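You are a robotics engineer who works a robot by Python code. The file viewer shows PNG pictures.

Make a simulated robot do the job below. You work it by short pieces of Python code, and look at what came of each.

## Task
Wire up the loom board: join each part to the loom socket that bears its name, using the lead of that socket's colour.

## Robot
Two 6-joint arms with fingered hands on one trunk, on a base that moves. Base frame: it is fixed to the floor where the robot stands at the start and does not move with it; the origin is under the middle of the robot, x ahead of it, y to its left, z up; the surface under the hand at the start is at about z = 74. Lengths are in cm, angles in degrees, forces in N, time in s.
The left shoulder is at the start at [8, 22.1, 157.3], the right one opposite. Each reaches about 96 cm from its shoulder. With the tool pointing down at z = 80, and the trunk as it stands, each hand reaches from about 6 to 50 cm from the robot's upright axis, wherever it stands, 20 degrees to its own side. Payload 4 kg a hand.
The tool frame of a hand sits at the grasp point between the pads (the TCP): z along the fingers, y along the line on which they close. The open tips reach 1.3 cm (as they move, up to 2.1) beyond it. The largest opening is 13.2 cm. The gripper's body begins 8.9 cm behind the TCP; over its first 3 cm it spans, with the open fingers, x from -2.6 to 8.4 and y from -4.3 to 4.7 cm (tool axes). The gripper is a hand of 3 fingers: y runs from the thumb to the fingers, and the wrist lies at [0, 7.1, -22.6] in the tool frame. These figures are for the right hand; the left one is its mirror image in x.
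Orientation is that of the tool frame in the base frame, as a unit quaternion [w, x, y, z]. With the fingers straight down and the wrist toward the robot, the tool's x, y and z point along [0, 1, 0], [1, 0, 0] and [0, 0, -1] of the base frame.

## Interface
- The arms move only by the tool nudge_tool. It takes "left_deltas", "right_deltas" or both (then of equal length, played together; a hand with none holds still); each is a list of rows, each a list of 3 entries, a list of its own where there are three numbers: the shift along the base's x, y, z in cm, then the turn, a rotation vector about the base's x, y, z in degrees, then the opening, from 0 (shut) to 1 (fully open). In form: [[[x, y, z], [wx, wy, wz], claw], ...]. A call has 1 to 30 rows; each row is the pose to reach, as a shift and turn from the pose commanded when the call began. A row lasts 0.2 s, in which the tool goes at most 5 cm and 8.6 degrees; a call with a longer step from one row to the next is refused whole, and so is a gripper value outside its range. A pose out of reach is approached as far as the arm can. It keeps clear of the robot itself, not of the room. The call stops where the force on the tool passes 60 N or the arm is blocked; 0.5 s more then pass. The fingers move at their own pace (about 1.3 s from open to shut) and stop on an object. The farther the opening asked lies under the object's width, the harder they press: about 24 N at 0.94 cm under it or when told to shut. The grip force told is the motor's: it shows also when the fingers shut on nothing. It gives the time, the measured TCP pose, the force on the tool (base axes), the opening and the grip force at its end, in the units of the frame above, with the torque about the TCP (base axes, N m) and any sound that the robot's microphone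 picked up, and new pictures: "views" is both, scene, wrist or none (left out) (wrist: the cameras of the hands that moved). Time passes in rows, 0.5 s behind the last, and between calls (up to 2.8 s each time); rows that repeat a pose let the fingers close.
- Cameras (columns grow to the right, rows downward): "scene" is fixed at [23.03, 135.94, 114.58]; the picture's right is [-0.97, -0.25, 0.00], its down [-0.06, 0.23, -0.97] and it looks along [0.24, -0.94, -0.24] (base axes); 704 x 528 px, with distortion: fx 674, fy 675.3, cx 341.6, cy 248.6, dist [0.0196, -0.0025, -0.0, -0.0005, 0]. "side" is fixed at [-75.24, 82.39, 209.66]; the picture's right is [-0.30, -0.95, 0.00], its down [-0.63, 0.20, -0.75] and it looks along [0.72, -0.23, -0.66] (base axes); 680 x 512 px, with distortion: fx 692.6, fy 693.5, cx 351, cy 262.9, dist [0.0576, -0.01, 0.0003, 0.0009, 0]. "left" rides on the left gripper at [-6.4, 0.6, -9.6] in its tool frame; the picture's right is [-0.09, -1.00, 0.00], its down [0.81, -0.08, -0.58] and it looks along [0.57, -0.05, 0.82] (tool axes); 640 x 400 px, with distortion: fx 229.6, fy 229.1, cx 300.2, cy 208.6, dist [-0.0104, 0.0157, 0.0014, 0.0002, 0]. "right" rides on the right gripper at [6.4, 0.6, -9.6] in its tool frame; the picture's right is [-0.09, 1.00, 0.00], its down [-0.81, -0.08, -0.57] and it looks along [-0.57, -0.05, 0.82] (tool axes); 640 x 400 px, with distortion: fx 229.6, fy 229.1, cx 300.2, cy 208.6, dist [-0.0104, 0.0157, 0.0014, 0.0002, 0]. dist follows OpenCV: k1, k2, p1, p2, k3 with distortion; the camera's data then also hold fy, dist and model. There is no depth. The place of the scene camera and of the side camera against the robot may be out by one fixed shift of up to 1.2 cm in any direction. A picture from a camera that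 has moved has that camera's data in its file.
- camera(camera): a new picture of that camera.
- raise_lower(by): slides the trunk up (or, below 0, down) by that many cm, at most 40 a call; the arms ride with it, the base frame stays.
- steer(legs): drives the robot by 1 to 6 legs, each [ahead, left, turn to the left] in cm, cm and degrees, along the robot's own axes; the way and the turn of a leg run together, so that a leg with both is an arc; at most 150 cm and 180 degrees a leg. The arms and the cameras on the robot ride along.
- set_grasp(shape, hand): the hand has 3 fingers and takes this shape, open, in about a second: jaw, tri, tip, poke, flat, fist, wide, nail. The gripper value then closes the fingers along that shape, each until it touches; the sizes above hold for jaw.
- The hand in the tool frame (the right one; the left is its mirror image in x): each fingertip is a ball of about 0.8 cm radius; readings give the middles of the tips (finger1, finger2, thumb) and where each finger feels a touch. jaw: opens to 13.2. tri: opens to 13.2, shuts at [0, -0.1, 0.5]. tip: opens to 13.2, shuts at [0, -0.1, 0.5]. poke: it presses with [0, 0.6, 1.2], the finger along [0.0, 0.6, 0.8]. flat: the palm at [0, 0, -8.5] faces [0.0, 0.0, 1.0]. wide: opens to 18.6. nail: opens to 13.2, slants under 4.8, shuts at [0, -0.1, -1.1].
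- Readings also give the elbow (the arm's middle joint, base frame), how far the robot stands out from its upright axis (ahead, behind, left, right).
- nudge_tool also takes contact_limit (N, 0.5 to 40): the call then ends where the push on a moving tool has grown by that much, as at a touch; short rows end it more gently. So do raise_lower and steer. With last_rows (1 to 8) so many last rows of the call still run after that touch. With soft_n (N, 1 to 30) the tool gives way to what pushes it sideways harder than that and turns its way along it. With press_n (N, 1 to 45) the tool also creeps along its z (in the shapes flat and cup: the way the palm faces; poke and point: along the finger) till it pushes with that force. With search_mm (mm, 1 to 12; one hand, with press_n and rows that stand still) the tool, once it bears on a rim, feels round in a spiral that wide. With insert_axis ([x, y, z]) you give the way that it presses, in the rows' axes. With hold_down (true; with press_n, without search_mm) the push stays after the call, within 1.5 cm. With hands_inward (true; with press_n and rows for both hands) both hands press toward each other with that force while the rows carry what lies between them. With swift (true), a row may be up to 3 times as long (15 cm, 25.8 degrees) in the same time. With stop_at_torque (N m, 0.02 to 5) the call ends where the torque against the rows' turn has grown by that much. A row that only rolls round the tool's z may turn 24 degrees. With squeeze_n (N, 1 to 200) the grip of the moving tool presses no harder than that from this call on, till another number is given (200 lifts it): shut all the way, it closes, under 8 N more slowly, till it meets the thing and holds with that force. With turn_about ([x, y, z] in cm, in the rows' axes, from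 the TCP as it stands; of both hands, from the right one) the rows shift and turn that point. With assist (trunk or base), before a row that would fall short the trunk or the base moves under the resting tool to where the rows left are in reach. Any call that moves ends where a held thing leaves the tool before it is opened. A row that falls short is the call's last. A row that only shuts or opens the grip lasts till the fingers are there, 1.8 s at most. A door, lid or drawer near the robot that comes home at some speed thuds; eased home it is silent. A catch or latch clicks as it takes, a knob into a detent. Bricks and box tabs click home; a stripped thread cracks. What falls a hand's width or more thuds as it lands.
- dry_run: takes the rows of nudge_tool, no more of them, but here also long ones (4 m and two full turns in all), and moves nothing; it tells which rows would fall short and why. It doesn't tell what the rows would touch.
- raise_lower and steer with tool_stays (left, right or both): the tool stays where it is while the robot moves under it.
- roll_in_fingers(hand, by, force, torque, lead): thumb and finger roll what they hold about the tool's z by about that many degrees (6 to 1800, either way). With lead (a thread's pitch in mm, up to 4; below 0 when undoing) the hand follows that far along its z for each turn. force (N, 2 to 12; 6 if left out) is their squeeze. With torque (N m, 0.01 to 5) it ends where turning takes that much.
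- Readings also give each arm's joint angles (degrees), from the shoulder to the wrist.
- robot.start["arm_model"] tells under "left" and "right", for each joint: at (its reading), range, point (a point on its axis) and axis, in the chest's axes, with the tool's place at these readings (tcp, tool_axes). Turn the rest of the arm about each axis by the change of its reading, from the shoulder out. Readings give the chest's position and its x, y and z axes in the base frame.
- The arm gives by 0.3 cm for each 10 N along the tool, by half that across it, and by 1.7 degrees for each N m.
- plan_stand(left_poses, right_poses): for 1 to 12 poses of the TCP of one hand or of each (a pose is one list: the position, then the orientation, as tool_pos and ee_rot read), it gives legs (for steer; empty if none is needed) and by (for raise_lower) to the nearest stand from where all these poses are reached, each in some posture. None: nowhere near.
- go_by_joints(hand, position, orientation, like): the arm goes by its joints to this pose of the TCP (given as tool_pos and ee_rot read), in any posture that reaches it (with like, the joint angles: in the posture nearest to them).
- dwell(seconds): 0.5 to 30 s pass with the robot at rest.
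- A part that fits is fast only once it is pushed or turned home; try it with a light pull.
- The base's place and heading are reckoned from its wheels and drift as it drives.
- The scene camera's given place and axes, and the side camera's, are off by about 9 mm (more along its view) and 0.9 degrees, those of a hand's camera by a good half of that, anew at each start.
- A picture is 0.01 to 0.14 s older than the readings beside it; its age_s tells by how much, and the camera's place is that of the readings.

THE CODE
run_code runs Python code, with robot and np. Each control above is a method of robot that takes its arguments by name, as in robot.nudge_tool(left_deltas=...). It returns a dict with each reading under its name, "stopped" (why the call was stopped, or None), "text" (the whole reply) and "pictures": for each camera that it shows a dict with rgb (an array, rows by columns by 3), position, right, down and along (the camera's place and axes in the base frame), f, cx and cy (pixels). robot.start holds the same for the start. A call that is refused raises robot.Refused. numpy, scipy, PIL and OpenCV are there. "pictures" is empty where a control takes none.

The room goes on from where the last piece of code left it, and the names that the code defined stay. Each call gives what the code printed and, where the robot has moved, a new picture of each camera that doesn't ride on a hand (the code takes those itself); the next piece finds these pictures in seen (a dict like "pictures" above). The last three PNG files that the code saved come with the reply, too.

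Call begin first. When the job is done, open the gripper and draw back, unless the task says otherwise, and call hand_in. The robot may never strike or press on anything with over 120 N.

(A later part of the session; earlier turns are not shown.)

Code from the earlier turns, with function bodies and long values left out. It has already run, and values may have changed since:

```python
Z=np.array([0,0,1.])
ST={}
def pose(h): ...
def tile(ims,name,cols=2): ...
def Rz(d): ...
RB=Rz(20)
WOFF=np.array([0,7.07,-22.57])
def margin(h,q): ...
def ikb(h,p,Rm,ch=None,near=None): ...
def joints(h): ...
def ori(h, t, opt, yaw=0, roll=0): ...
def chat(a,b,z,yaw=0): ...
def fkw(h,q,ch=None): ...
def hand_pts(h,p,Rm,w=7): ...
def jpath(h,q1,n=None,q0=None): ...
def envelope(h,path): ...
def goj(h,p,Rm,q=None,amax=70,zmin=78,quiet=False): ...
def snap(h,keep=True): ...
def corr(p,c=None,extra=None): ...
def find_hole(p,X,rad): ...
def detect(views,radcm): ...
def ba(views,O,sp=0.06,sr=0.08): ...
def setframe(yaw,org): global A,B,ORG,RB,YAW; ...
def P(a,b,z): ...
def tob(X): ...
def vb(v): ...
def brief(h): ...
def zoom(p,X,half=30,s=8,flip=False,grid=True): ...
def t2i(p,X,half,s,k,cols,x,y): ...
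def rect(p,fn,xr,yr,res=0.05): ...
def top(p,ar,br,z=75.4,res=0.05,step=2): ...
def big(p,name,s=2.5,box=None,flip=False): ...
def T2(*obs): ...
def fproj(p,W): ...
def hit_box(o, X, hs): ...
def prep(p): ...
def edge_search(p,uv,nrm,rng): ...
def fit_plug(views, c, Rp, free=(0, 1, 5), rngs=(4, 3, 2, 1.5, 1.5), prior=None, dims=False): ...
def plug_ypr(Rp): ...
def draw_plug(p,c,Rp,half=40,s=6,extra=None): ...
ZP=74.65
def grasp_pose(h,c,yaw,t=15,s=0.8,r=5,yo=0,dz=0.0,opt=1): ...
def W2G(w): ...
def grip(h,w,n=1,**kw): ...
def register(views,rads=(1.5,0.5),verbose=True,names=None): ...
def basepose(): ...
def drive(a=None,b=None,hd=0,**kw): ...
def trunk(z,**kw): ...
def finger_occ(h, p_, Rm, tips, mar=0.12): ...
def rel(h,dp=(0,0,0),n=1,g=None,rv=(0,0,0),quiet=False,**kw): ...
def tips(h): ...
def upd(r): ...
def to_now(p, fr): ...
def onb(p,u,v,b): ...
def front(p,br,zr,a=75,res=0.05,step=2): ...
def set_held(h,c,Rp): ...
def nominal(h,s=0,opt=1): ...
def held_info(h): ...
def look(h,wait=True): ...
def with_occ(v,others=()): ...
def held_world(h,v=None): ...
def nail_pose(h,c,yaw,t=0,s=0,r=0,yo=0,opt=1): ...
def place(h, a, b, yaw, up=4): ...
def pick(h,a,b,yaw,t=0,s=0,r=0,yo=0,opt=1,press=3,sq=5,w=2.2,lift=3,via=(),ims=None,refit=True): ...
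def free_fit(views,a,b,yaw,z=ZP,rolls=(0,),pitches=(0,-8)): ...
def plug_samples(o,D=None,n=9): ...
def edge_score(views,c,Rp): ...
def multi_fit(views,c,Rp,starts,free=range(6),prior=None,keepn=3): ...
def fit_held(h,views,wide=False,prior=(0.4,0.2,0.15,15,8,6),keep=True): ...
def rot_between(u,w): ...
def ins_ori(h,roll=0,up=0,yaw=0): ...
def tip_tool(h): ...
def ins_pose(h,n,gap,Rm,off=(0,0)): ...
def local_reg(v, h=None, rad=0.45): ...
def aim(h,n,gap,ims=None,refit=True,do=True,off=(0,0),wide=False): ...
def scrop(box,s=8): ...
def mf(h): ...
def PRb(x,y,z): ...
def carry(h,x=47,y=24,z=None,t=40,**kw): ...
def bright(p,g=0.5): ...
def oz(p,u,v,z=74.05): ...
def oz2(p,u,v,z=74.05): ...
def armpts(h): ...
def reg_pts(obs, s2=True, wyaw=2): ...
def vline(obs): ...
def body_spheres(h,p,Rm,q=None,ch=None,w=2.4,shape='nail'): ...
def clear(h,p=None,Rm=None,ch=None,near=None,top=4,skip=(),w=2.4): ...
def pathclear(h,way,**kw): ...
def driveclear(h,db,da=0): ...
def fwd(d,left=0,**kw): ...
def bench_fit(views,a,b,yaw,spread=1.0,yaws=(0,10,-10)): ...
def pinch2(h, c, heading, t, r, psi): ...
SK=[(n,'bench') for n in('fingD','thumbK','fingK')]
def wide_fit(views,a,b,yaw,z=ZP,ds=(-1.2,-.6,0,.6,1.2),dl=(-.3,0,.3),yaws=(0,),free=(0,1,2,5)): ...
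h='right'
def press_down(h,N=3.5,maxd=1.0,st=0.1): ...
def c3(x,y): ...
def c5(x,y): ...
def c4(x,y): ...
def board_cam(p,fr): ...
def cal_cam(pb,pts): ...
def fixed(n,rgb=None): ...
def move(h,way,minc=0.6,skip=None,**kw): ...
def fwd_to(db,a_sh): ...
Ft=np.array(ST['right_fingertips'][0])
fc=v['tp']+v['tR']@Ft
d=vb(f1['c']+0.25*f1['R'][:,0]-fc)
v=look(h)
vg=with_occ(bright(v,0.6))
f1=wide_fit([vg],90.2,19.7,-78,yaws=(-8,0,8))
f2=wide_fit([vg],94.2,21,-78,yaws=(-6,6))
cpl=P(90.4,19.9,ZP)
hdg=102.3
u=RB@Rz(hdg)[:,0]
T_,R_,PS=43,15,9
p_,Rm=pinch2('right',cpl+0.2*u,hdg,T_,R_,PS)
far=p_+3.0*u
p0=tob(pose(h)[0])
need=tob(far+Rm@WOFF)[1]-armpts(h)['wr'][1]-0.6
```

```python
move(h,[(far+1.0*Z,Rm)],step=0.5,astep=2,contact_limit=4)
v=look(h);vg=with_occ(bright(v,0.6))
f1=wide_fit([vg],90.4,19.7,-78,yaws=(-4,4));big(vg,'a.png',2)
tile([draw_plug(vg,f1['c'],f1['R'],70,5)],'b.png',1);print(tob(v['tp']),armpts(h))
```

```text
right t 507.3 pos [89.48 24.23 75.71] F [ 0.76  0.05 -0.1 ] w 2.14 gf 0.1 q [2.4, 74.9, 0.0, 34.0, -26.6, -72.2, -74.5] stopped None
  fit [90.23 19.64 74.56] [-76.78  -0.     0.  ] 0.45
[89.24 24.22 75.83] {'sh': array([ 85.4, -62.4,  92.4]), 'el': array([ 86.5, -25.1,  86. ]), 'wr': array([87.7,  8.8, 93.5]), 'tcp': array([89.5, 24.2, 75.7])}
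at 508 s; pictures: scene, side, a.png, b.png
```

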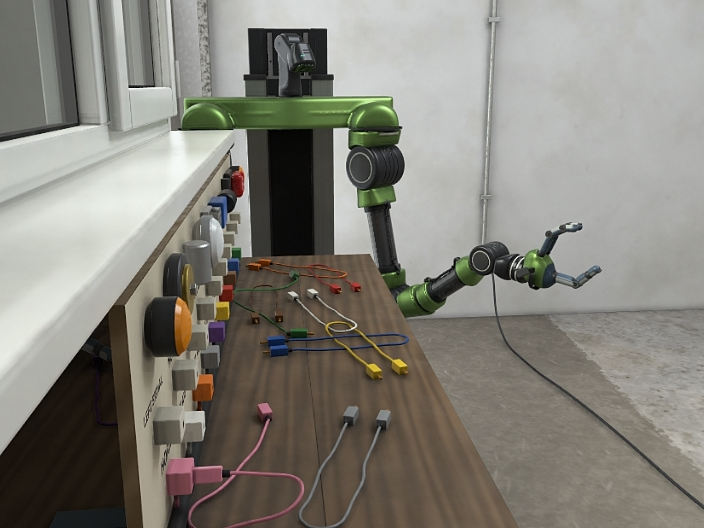

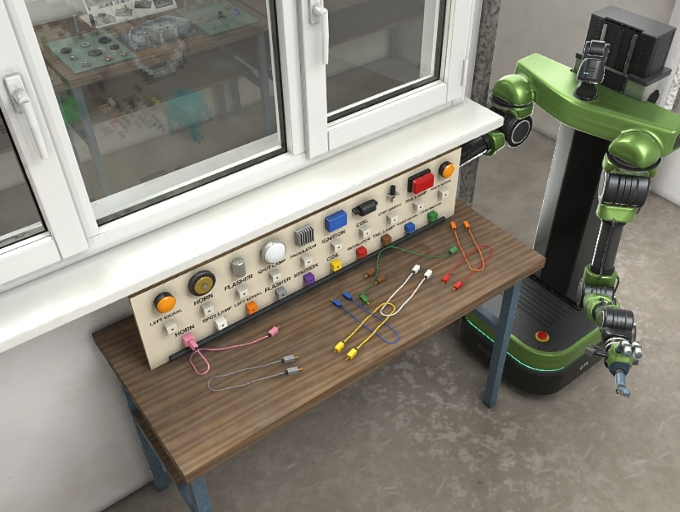

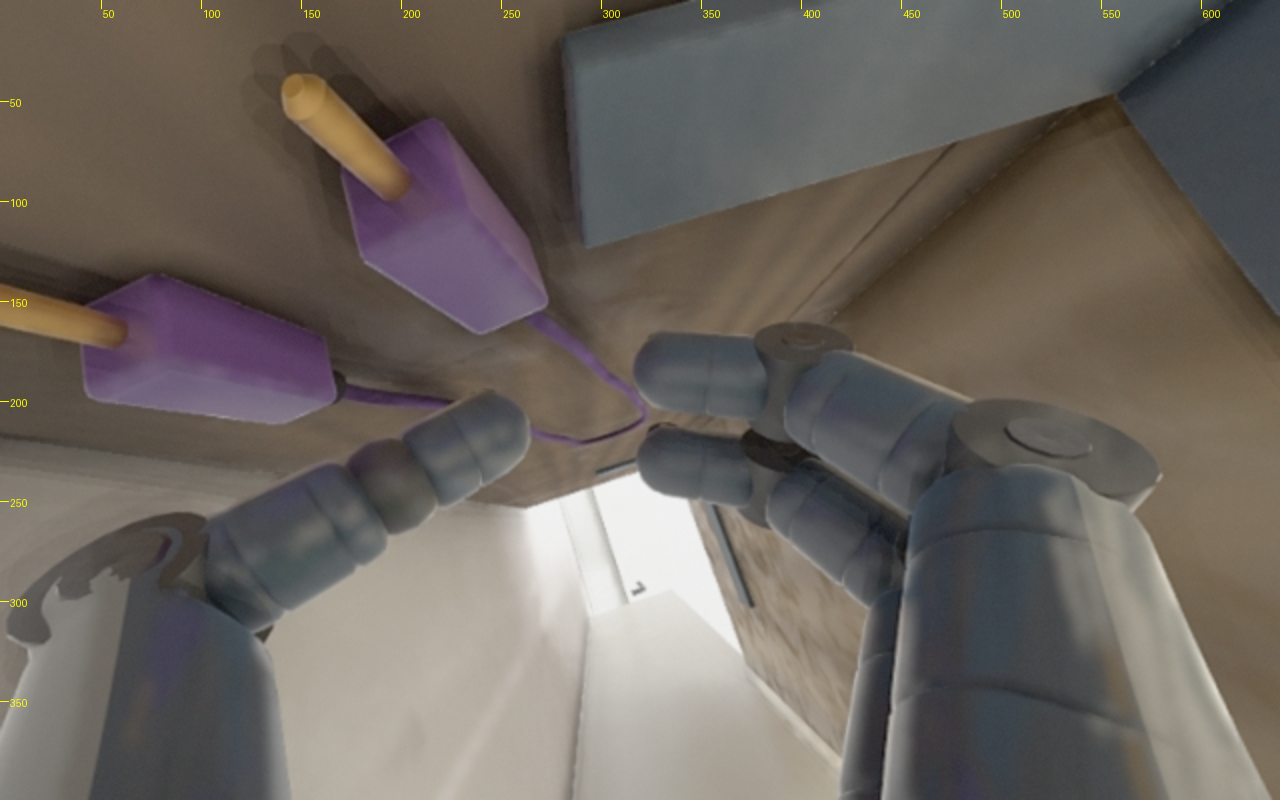

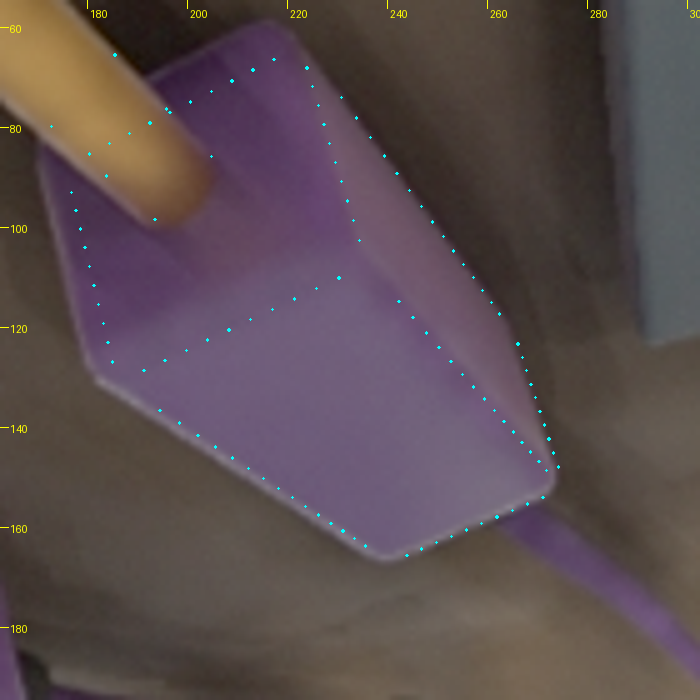

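```python
f1=wide_fit([vg],90.25,19.3,-78,ds=(-.3,-.15,0,.15,.3),dl=(-.1,.1),z=74.7)
cpl=f1['c'];u=-f1['R'][:,0];hdg=f1['yaw']+180
p_,Rm=pinch2('right',cpl+0.3*u,hdg,T_,R_,PS);off=pose(h)[0]-v['tp'];off[2]=0;p_=p_+off
far=p_+3.1*u
print(pathclear(h,[(far+0.3*Z,Rm),(p_+0.3*Z,Rm)],skip=SK),tob(fkw(h,ikb(h,p_,Rm,near=joints(h))[0])[2][3]))
move(h,(far+0.3*Z,Rm),step=0.25,astep=2,contact_limit=3,minc=0.3);tips(h)
if not ST['stopped']:
    move(h,(far-1.5*u+0.3*Z,Rm),step=0.25,contact_limit=4,minc=0.3);tips(h)
print(armpts(h))
v=look(h);big(bright(v,0.6),'a.png',2)
```

```text
fit [90.24 19.32 74.72] [-77.26  -0.     0.  ] 0.626
   closed F,T in plug axes [-0.22  1.23  0.29] [ 0.22 -1.23  0.58] open [-0.09  2.04  0.51] [ 0.09 -2.04  0.36]
[(('elbow', 'bench'), -0.3), (('thumbK', 'wall'), 0.8), (('elbow', 'board'), 1.4), (('palm', 'wall'), 1.6)] [ 87.07 -26.75  80.15]
right t 509.0 pos [89.5  23.98 75.  ] F [-0.77 -1.   -0.6 ] w 2.14 gf 0.1 q [2.5, 72.9, 0.0, 37.2, -26.1, -73.0, -75.5] stopped None
   tips [[1.25, 1.88, -1.03], [-1.26, 1.91, -1.08], [0.02, -1.94, -1.2]] touch None w 2.14 gf 0.1
right t 510.8 pos [89.76 22.39 75.19] F [0.41 0.28 0.1 ] w 2.18 gf 0.0 q [3.0, 68.5, 0.0, 46.6, -24.6, -77.2, -78.5] stopped None
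   tips [[1.25, 1.88, -1.03], [-1.26, 1.91, -1.08], [0.02, -1.94, -1.2]] touch [None, None, [0.95, -4.1, -2.53]] w 2.18 gf 0.0
{'sh': array([ 85.4, -62.4,  92.4]), 'el': array([ 86.9, -26. ,  82.1]), 'wr': array([88.4,  6.9, 93. ]), 'tcp': array([89.8, 22.4, 75.2])}
at 511 s; pictures: scene, side, a.png
```

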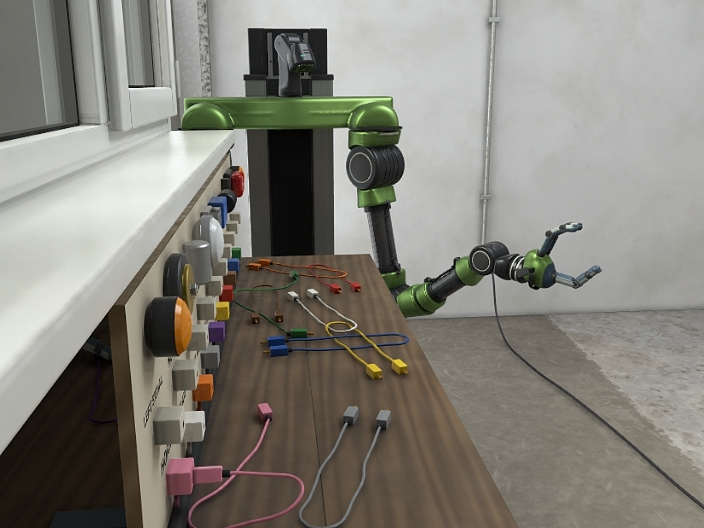

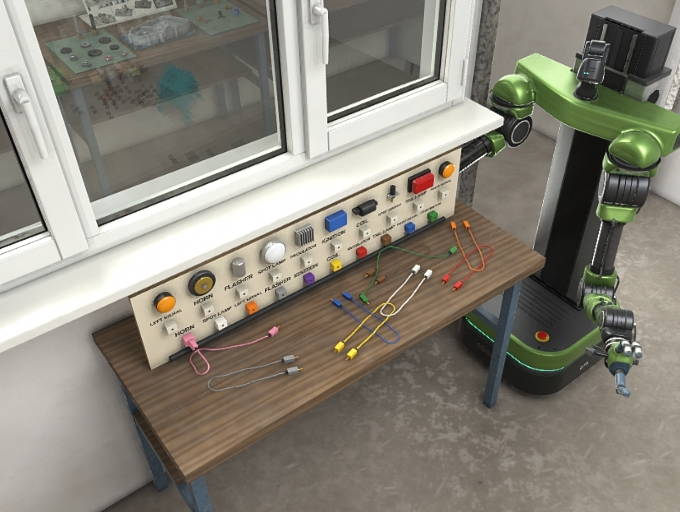

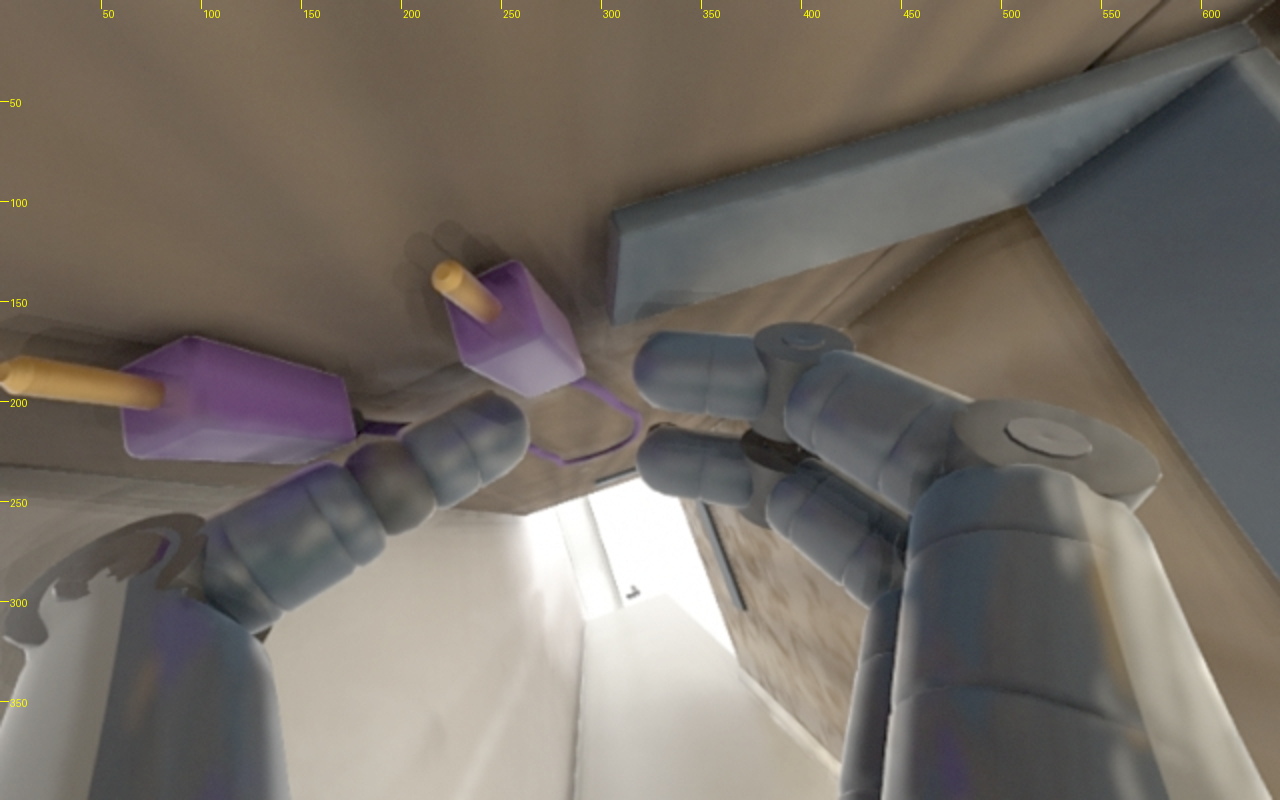

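```python
r=upd(robot.steer(legs=[[-2.0,0.,0.]],tool_stays='right'));print(r['stopped'],armpts(h))
v=look(h);vg=with_occ(bright(v,0.6));f1=wide_fit([vg],90.25,19.3,-78,ds=(-.6,-.3,0,.3,.6),dl=(-.15,.15),z=74.7)
cpl=f1['c'];u=-f1['R'][:,0];hdg=f1['yaw']+180
p_,Rm=pinch2('right',cpl+0.3*u,hdg,T_,R_,PS);off=pose(h)[0]-v['tp'];off[2]=0;p_=p_+off
move(h,(p_+0.3*Z,Rm),step=0.25,astep=2,contact_limit=4,minc=0.3);tips(h)
press_down(h,3.5,0.9)
v1=look(h)
grip(h,0,3,squeeze_n=6);brief(h);tips(h)
v2=look(h)
tile([big(bright(v,0.6),None,3,(130,80,420,280)) for v in(v1,v2)],'a.png')
```

```text
None {'sh': array([ 85.3, -64.3,  92.4]), 'el': array([ 87. , -26.8,  85.6]), 'wr': array([88.3,  6.8, 92.9]), 'tcp': array([89.7, 22.4, 75.1])}
  fit [90.22 19.31 74.71] [-76.99  -0.     0.  ] 0.605
   closed F,T in plug axes [-0.22  1.23  0.3 ] [ 0.22 -1.23  0.59] open [-0.09  2.04  0.52] [ 0.09 -2.04  0.37]
right t 515.6 pos [90.23 20.9  75.03] F [-0.74  1.21  3.1 ] w 2.1 gf 0.0 q [3.3, 69.3, 0.0, 44.5, -24.8, -75.6, -78.3] stopped None
   tips [[1.25, 1.88, -1.03], [-1.26, 1.91, -1.08], [0.03, -1.85, -1.19]] touch [None, None, [0.9, -4.13, -2.68]] w 2.1 gf 0.0
  down to [90.07 20.8  74.98] [-0.64  1.33  4.27]
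   tips [[1.25, 1.88, -1.03], [-1.26, 1.91, -1.08], [-0.08, -2.01, -1.16]] touch [None, None, [0.91, -4.22, -2.69]] w 2.19 gf 0.0
right t 518.9 pos [90.12 20.76 74.94] F [ 1.61 -0.24  3.6 ] w 0.36 gf 5.3 q [3.3, 69.2, 0.0, 44.6, -24.6, -75.7, -78.2] stopped None
   tips [[1.23, 1.32, -1.0], [-1.21, 0.63, -1.25], [0.06, -0.91, -1.29]] touch [[1.25, 0.93, -0.52], None, [0.45, -0.44, -1.11]] w 0.36 gf 5.3
at 519 s; pictures: scene, side, a.png
```

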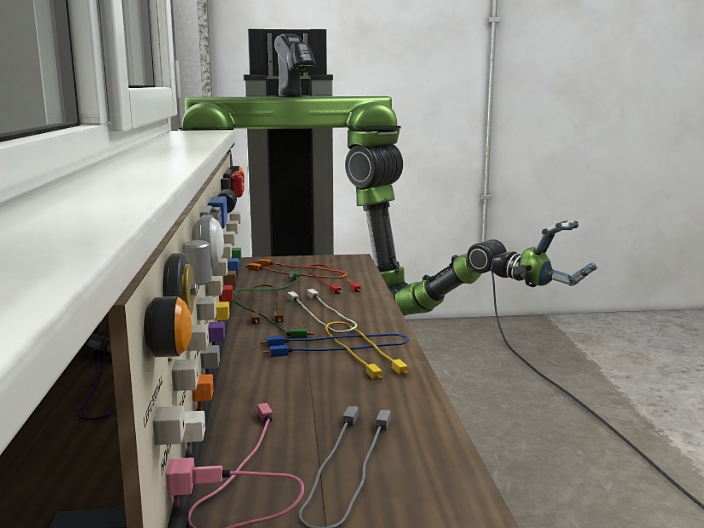

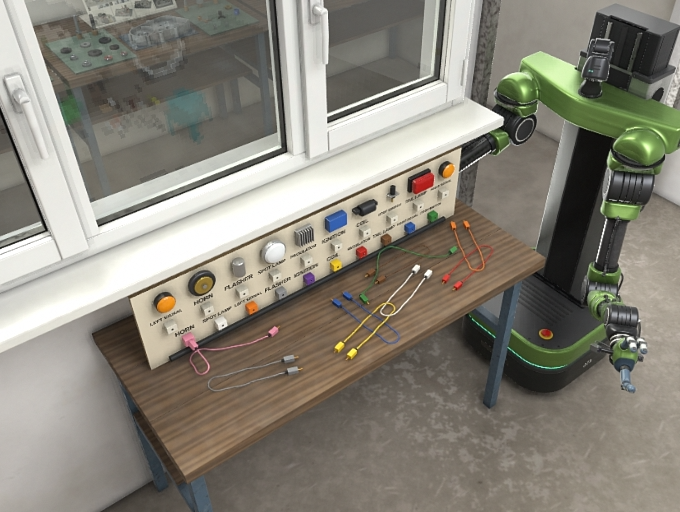

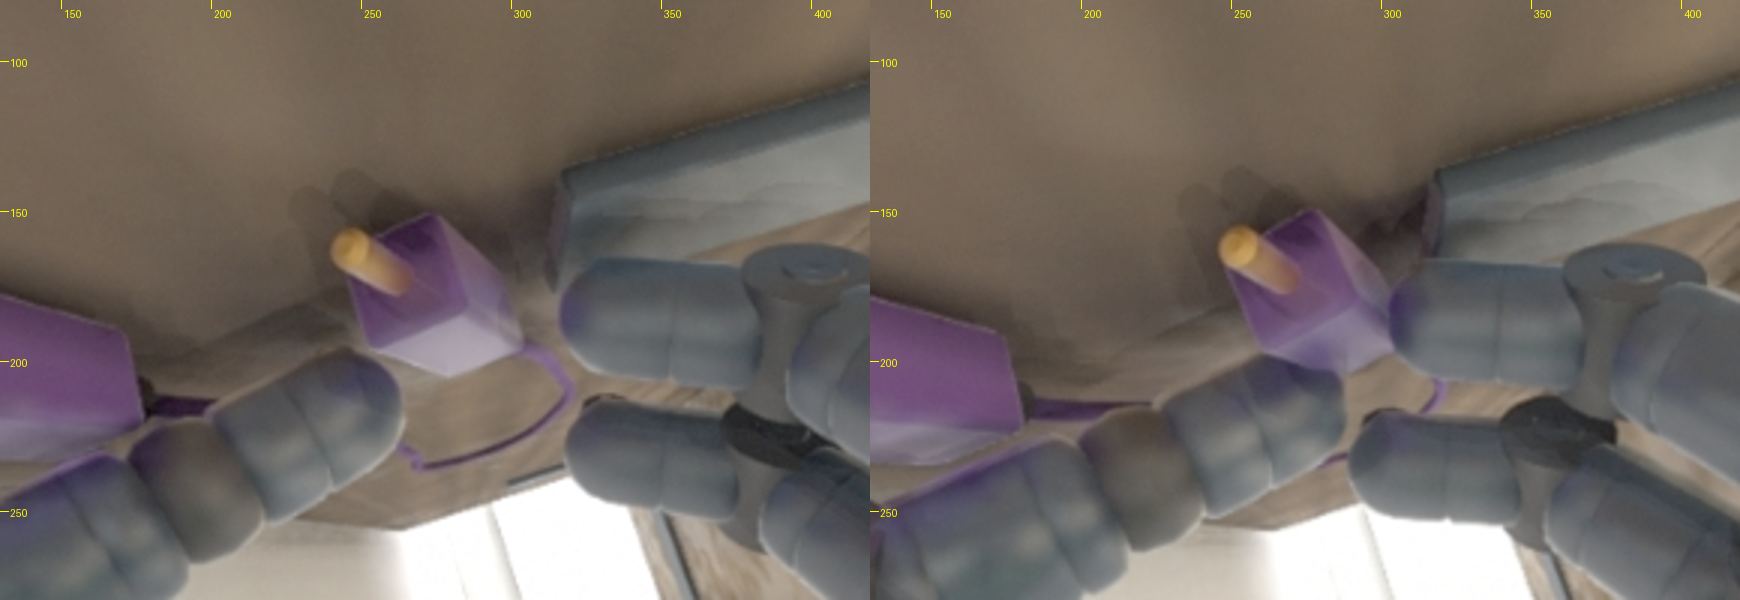

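```python
rel(h,(-0.1,0,0.15),1);tips(h)
fwd_to(-6,85.0);tips(h)
v1=look(h)
big(bright(v1,0.6),'a.png',2)
```

```text
right t 519.8 pos [90.12 20.75 74.95] F [1.05 0.59 1.9 ] w 0.36 gf 6.4 q [3.3, 69.2, 0.0, 44.6, -24.6, -75.8, -78.2] stopped None
   tips [[1.23, 1.32, -1.0], [-1.21, 0.63, -1.25], [-0.03, -0.94, -1.24]] touch [[1.13, 0.86, -0.57], None, [0.39, -0.43, -1.1]] w 0.36 gf 6.4
base [ 62.5 -78.2  90. ] None F [-0.31  0.32 -0.4 ] {'sh': array([ 85.1, -70.2,  92.3]), 'el': array([ 86.7, -33.8,  82.5]), 'wr': array([88.4, -0.7, 92.8]), 'tcp': array([89.9, 14.9, 75. ])}
   tips [[1.23, 1.32, -1.0], [-1.22, 0.7, -1.24], [0.01, -1.09, -1.17]] touch [[0.88, 0.73, -0.84], None, [0.38, -0.49, -0.97]] w 0.35 gf 2.8
at 522 s; pictures: scene, side, a.png
```

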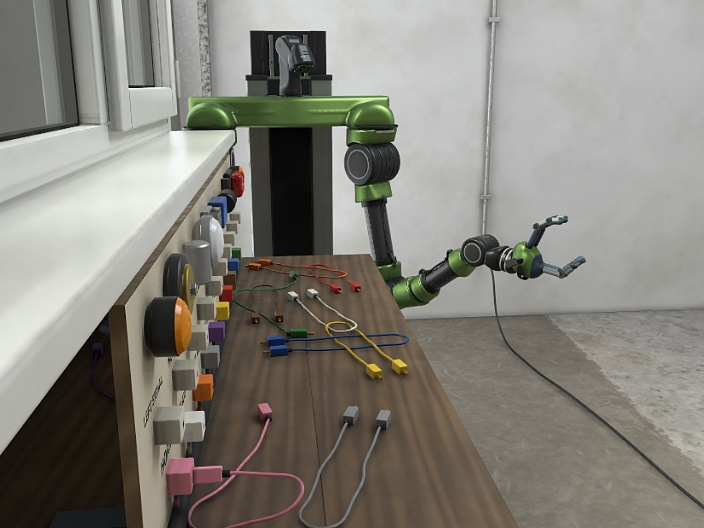

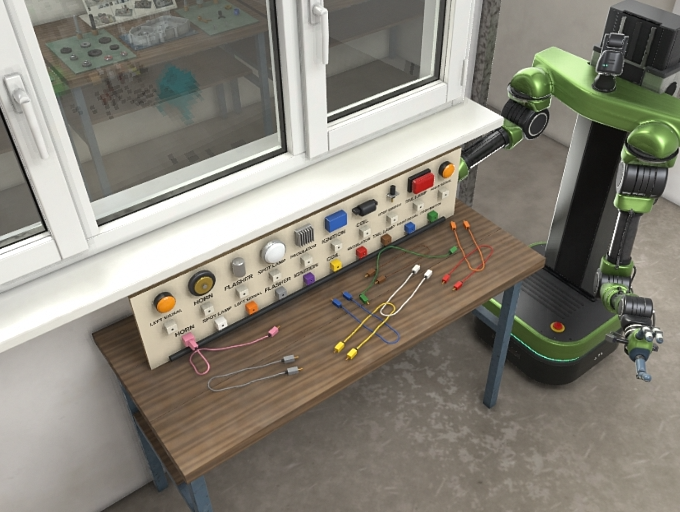

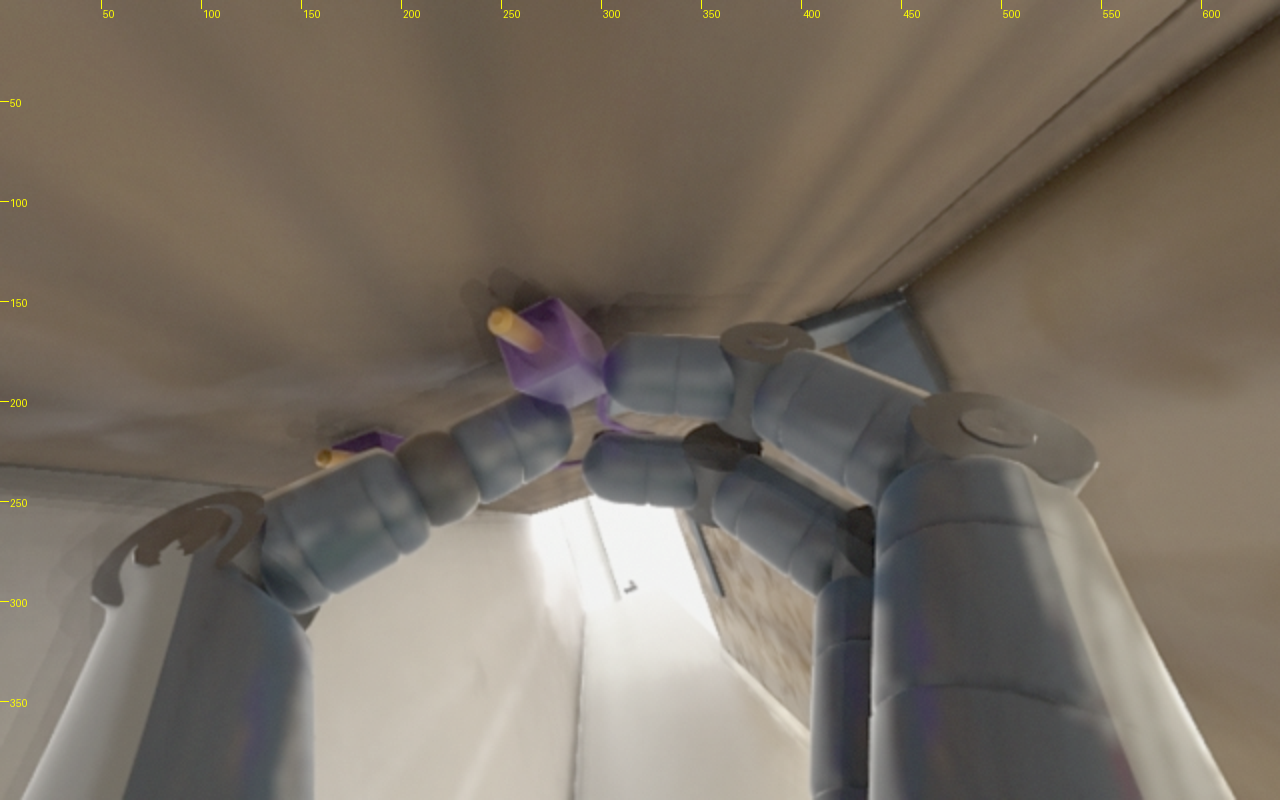

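```python
import inspect, time
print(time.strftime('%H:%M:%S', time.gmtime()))
print(h, brief() if 'brief' in globals() else None)
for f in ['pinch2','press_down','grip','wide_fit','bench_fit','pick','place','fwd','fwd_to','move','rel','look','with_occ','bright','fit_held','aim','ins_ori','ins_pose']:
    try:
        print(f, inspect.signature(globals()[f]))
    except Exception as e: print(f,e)
```

```text
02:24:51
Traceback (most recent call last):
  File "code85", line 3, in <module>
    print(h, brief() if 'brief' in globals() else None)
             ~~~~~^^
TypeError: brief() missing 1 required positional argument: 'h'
at 522 s; pictures: none, as the robot has not moved
```

```python
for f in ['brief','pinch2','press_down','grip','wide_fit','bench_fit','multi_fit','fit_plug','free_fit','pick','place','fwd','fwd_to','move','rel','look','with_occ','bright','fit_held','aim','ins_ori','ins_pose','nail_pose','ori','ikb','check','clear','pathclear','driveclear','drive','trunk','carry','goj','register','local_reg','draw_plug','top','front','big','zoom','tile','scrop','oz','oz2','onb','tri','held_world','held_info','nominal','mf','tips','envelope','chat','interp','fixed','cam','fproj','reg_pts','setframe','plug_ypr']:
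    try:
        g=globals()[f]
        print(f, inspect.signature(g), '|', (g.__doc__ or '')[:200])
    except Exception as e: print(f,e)
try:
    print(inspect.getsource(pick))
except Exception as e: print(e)
brief('right')
```

```text
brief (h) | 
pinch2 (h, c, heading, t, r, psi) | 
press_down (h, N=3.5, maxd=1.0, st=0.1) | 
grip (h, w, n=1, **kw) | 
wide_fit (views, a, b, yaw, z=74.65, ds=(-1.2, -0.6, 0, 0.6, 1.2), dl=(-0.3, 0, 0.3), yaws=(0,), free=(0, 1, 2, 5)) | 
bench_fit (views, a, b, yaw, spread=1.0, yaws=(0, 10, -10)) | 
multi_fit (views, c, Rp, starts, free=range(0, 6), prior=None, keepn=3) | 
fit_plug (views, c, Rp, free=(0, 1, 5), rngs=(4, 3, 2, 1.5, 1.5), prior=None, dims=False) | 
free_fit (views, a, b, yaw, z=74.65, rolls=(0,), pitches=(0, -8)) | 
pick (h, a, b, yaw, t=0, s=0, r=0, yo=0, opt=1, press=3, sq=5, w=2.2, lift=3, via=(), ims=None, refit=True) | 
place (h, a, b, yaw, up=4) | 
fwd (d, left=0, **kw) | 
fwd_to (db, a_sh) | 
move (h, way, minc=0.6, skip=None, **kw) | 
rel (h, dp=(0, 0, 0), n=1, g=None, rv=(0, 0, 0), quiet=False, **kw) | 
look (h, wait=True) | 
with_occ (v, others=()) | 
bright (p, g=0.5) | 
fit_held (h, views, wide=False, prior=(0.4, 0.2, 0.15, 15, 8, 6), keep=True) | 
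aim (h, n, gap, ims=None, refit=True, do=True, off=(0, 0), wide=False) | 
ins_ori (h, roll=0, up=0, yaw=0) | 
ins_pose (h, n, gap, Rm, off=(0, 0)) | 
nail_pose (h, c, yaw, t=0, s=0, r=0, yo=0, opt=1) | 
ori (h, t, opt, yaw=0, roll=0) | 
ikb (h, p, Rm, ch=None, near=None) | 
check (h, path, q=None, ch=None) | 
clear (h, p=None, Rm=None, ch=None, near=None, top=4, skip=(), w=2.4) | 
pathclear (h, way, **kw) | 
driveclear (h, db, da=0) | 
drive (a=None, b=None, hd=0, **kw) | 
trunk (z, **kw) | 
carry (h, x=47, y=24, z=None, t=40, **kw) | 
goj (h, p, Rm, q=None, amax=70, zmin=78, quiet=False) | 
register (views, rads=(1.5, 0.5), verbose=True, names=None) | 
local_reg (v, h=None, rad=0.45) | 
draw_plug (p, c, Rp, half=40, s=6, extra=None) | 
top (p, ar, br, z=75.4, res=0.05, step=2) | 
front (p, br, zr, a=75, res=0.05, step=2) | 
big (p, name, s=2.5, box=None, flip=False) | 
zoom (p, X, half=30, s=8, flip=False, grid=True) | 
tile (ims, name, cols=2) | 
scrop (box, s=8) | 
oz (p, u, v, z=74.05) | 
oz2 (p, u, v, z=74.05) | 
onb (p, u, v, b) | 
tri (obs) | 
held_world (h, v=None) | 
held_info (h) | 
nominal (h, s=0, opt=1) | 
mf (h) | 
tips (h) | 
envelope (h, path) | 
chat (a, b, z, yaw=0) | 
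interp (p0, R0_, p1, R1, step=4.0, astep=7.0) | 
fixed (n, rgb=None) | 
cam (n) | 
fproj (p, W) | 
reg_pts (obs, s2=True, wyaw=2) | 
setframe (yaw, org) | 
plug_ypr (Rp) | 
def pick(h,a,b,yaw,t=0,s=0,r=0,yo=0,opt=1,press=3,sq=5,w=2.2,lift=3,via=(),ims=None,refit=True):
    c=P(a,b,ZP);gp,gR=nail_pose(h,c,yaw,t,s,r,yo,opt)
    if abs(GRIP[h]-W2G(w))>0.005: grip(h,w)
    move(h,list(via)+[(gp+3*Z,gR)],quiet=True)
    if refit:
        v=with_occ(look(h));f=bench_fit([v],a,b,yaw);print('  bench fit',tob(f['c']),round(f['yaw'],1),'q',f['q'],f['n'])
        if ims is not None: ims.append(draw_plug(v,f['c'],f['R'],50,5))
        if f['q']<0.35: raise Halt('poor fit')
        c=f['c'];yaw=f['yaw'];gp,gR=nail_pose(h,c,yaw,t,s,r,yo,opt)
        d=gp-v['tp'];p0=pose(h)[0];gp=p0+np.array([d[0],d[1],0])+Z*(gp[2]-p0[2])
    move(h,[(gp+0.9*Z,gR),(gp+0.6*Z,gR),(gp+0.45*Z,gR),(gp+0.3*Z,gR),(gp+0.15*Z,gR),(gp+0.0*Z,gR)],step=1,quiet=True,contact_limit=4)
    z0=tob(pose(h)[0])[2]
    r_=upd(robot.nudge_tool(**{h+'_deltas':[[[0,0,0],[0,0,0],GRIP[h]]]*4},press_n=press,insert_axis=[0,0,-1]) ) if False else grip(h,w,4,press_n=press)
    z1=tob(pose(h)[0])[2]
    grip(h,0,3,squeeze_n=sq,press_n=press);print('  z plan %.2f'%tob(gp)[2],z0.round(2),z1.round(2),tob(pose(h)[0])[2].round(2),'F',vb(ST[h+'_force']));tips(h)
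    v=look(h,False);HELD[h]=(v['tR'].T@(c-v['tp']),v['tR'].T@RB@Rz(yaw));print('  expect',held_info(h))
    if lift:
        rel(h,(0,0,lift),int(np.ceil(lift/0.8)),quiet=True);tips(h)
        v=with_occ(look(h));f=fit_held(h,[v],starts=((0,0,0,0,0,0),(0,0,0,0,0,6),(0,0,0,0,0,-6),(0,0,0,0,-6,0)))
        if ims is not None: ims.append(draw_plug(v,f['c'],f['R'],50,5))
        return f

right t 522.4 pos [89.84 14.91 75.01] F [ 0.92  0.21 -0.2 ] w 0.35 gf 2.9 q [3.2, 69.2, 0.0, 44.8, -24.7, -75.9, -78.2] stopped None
at 522 s; pictures: none, as the robot has not moved
```

```python
print(SK)
grip(h,2.2)
v=with_occ(bright(look(h),0.6))
f=wide_fit([v],90.2,13.4,-77,yaws=(0,10,-10))
tile([draw_plug(v,f['c'],f['R'],50,6),big(v,None,1.5)],'a.png')
```

```text
[('fingD', 'bench'), ('thumbK', 'bench'), ('fingK', 'bench')]
  fit [89.78 13.19 74.75] [-82.39  -0.     0.  ] 0.72
at 524 s; pictures: scene, side, a.png
```

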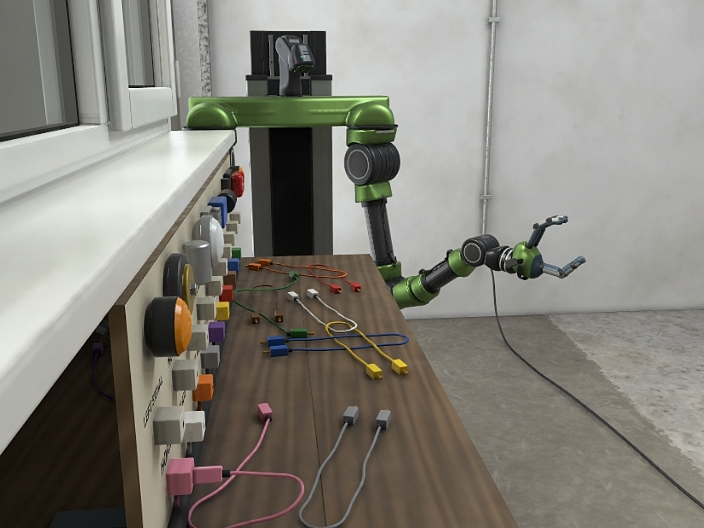

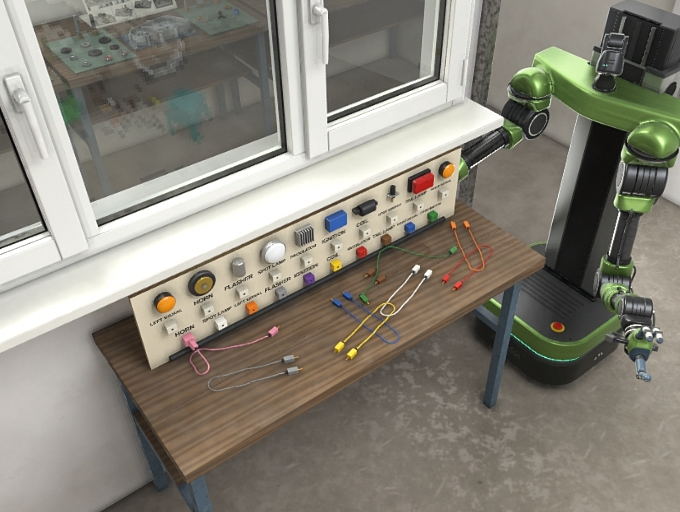

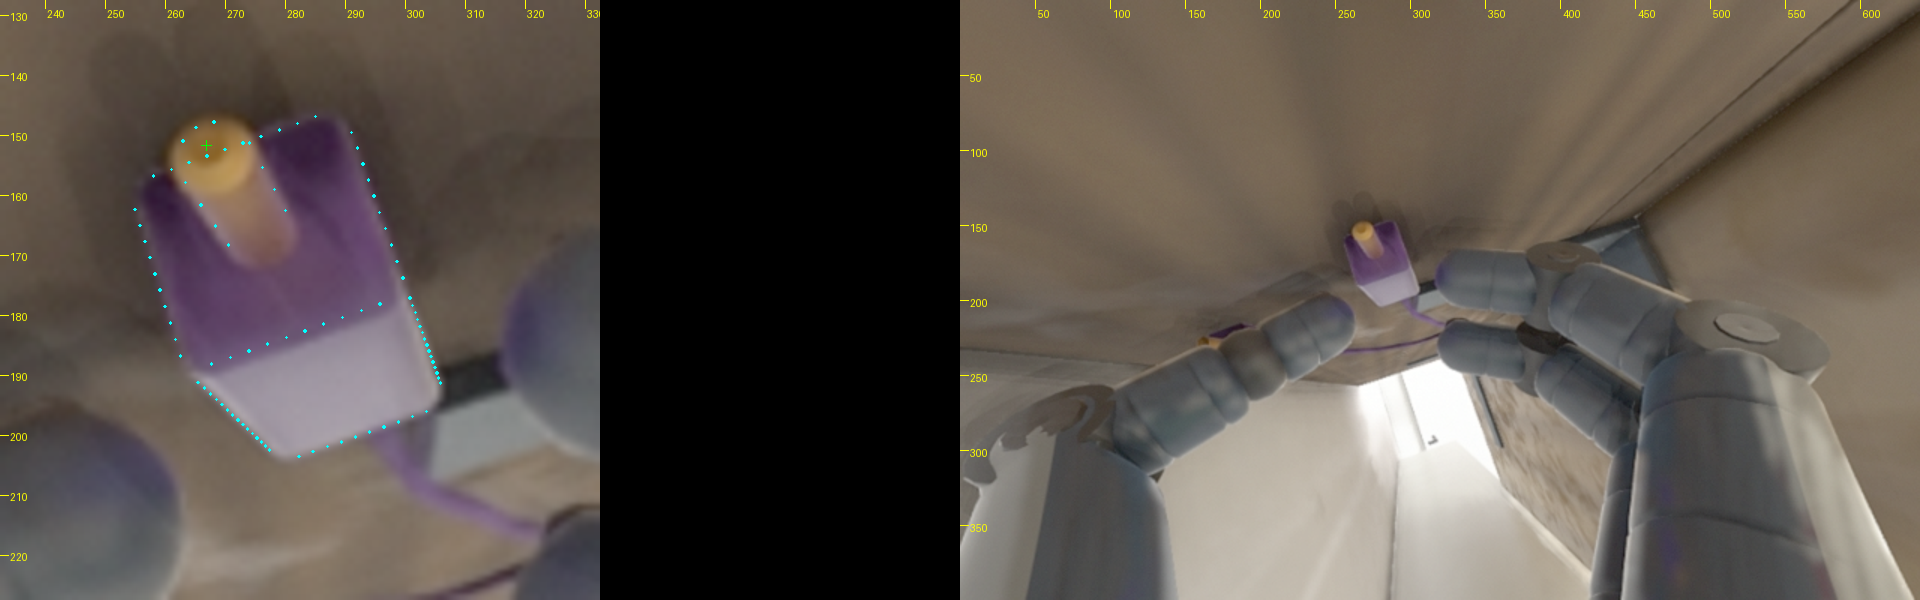

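```python
c=f['c'].copy(); hd=f['yaw']+180
for t,r,psi in [(42,13,8),(44,13,8),(40,13,8)]:
    p,Rm=pinch2(h,c,hd,t,r,psi)
    print(t,r,psi,tob(p),ikb(h,p,Rm,None,joints(h)),clear(h,p,Rm,top=6))
print(tob(pose(h)[0]),armpts(h))
```

```text
closed F,T in plug axes [-0.25  1.22  0.16] [ 0.25 -1.22  0.52] open [-0.13  2.04  0.35] [ 0.13 -2.04  0.33]
42 13 8 [89.64 14.4  74.66] (array([  1.26,  69.89,   0.  ,  42.7 , -30.23, -77.73, -73.56]), np.float64(28.699971560646873)) [(('elbow', 'board'), 1.0), (('fingD', 'bench'), 1.0), (('thumbK', 'bench'), 1.1), (('thumbK', 'wall'), 1.6), (('cam', 'bench'), 1.7), (('wrist', 'sill'), 2.0)]
   closed F,T in plug axes [-0.23  1.22  0.13] [ 0.23 -1.22  0.52] open [-0.11  2.04  0.33] [ 0.11 -2.04  0.33]
44 13 8 [89.65 14.42 74.69] (array([  1.17,  67.95,   0.  ,  45.93, -30.59, -77.41, -72.77]), np.float64(31.930484036255393)) [(('fingD', 'bench'), 1.0), (('thumbK', 'bench'), 1.0), (('elbow', 'board'), 1.1), (('elbow', 'bench'), 1.1), (('cam', 'bench'), 1.3), (('thumbK', 'wall'), 1.6)]
   closed F,T in plug axes [-0.26  1.22  0.19] [ 0.26 -1.22  0.52] open [-0.15  2.04  0.38] [ 0.15 -2.04  0.33]
40 13 8 [89.63 14.39 74.63] (array([  1.34,  72.06,   0.  ,  38.96, -29.92, -77.8 , -74.2 ]), np.float64(24.956825880393325)) [(('elbow', 'board'), 0.9), (('fingD', 'bench'), 1.0), (('thumbK', 'bench'), 1.2), (('wrist', 'sill'), 1.5), (('thumbK', 'wall'), 1.5), (('cam', 'bench'), 2.0)]
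[89.84 14.91 75.01] {'sh': array([ 85.1, -70.2,  92.3]), 'el': array([ 86.7, -33.8,  82.5]), 'wr': array([88.4, -0.7, 92.8]), 'tcp': array([89.8, 14.9, 75. ])}
at 524 s; pictures: none, as the robot has not moved
```

```python
p,Rm=pinch2(h,c,hd,42,13,8)
d=p-v['tp'];p0=pose(h)[0];p=np.array([p0[0]+d[0],p0[1]+d[1],p[2]])
move(h,[(p+0.4*Z,Rm)],step=0.5,astep=2,contact_limit=4,quiet=True)
press_down(h,3.5)
grip(h,0,3,squeeze_n=6);tips(h)
rel(h,(0,0,1),2,quiet=True)
grip(h,0,8,squeeze_n=16);tips(h);brief(h)
v=with_occ(bright(look(h),0.6))
big(v,'a.png',2.5)
```

```text
closed F,T in plug axes [-0.25  1.22  0.16] [ 0.25 -1.22  0.52] open [-0.13  2.04  0.35] [ 0.13 -2.04  0.33]
  down to [89.63 14.25 74.52] [1.02 0.07 4.02]
   tips [[1.18, 1.98, -1.0], [-1.13, 1.88, -1.1], [0.07, -2.03, -1.2]] touch [None, None, [0.46, -1.8, -0.26]] w 2.2 gf 0.0
   tips [[1.17, 1.32, -1.04], [-1.25, 0.59, -1.31], [-0.02, -1.06, -1.26]] touch [[1.3, 0.92, -0.81], [-0.74, -0.04, -0.57], [0.06, -0.28, -1.17]] w 0.5 gf 5.8
   tips [[1.14, 1.26, -1.06], [-1.21, 0.54, -1.29], [-0.05, -0.98, -1.25]] touch [[0.96, 0.84, -1.21], None, [0.33, -0.26, -1.17]] w 0.39 gf 7.6
right t 536.3 pos [89.63 14.27 75.44] F [0.25 0.12 0.3 ] w 0.39 gf 7.6 q [1.6, 69.0, 0.0, 46.1, -29.6, -79.7, -75.1] stopped None
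at 537 s; pictures: scene, side, a.png
```

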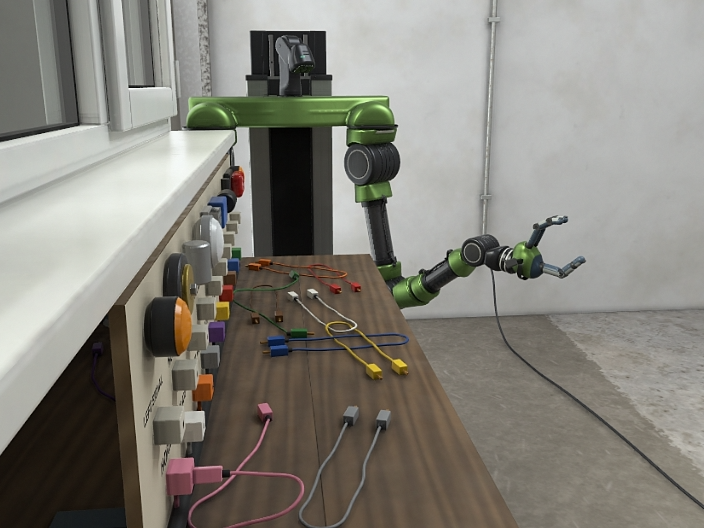

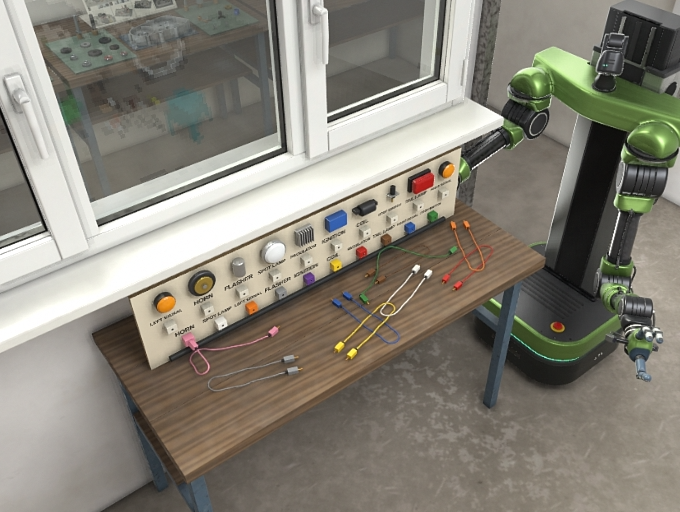

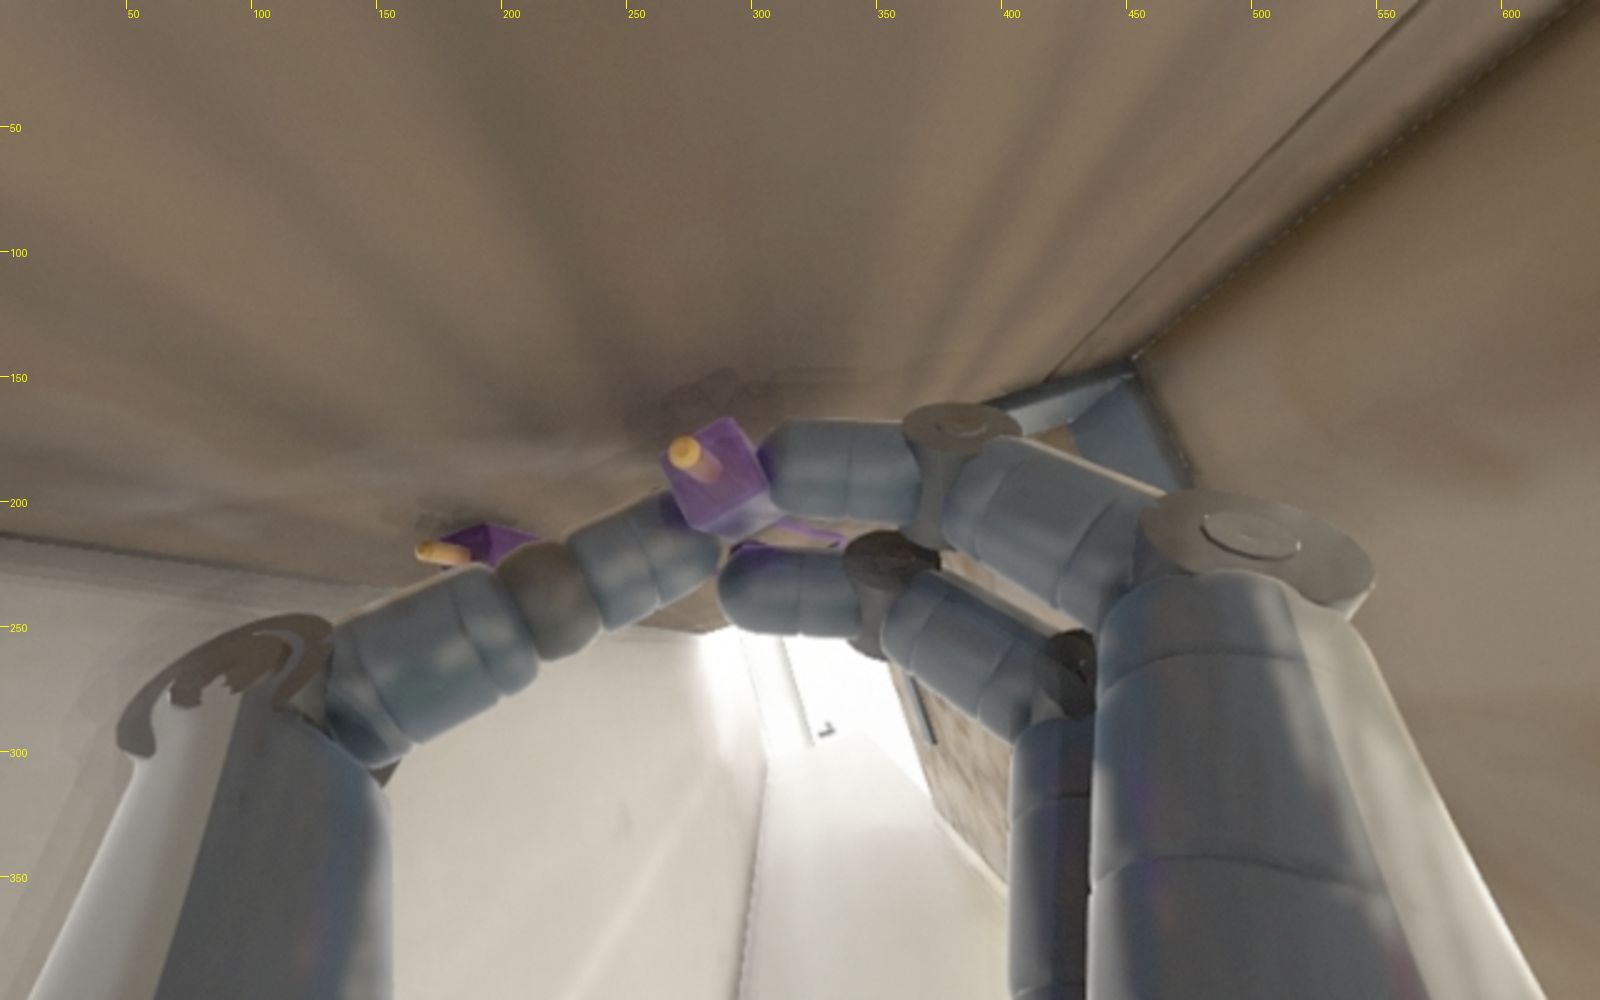

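```python
grip(h,0,6,squeeze_n=18);tips(h)
p0,R0=pose(h)
for t,ro,a,b,z in [(54,19,88.5,14.3,77.3),(54,21,88.5,15,77.3),(54,19,88.5,16,77.3),(54,19,89,17,77.3),(50,16,89,16,77.0)]:
    Rm=ori(h,t,1,90,ro);p=P(a,b,z)
    q,m=ikb(h,p,Rm,None,joints(h))
    print(t,ro,a,b,z,q,m,clear(h,p,Rm,top=5,skip=SK))
```

```text
tips [[1.14, 1.26, -1.06], [-1.21, 0.54, -1.29], [0.01, -0.99, -1.17]] touch [[0.93, 0.82, -1.09], None, [0.32, -0.45, -1.07]] w 0.35 gf 8.1
54 19 88.5 14.3 77.3 [   1.04   61.82    0.     58.98    6.01 -109.07  113.89] 5.930224461559362 [(('elbow', 'bench'), -2.7), (('fore', 'bench'), 1.5), (('elbow', 'board'), 1.6), (('upper', 'bench'), 1.8), (('fore', 'board'), 1.8)]
54 21 88.5 15 77.3 [   1.48   63.27    0.     56.05    8.11 -107.56  114.35] 7.435988946852191 [(('elbow', 'bench'), -1.8), (('elbow', 'board'), 1.6), (('cam', 'bench'), 1.9), (('fore', 'board'), 2.2), (('fore', 'bench'), 2.2)]
54 19 88.5 16 77.3 [   1.02   65.31    0.     51.62    5.88 -105.22  113.49] 9.780845913231758 [(('elbow', 'bench'), -0.6), (('elbow', 'board'), 1.2), (('fore', 'board'), 1.8), (('cam', 'bench'), 1.8), (('wrist', 'board'), 1.9)]
54 19 89 17 77.3 [   1.42   67.72    0.     46.55    5.9  -102.61  112.84] 12.389900596489625 [(('elbow', 'bench'), 0.9), (('elbow', 'board'), 1.2), (('cam', 'bench'), 1.8), (('fore', 'board'), 2.2), (('thumbK', 'wall'), 2.2)]
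50 16 89 16 77.0 [   1.07   68.25    0.     46.74    3.   -107.24  111.09] 7.763390400300381 [(('elbow', 'board'), 1.0), (('elbow', 'bench'), 1.3), (('wrist', 'sill'), 1.7), (('fore', 'board'), 1.9), (('wrist', 'board'), 2.0)]
at 538 s; pictures: scene, side
```

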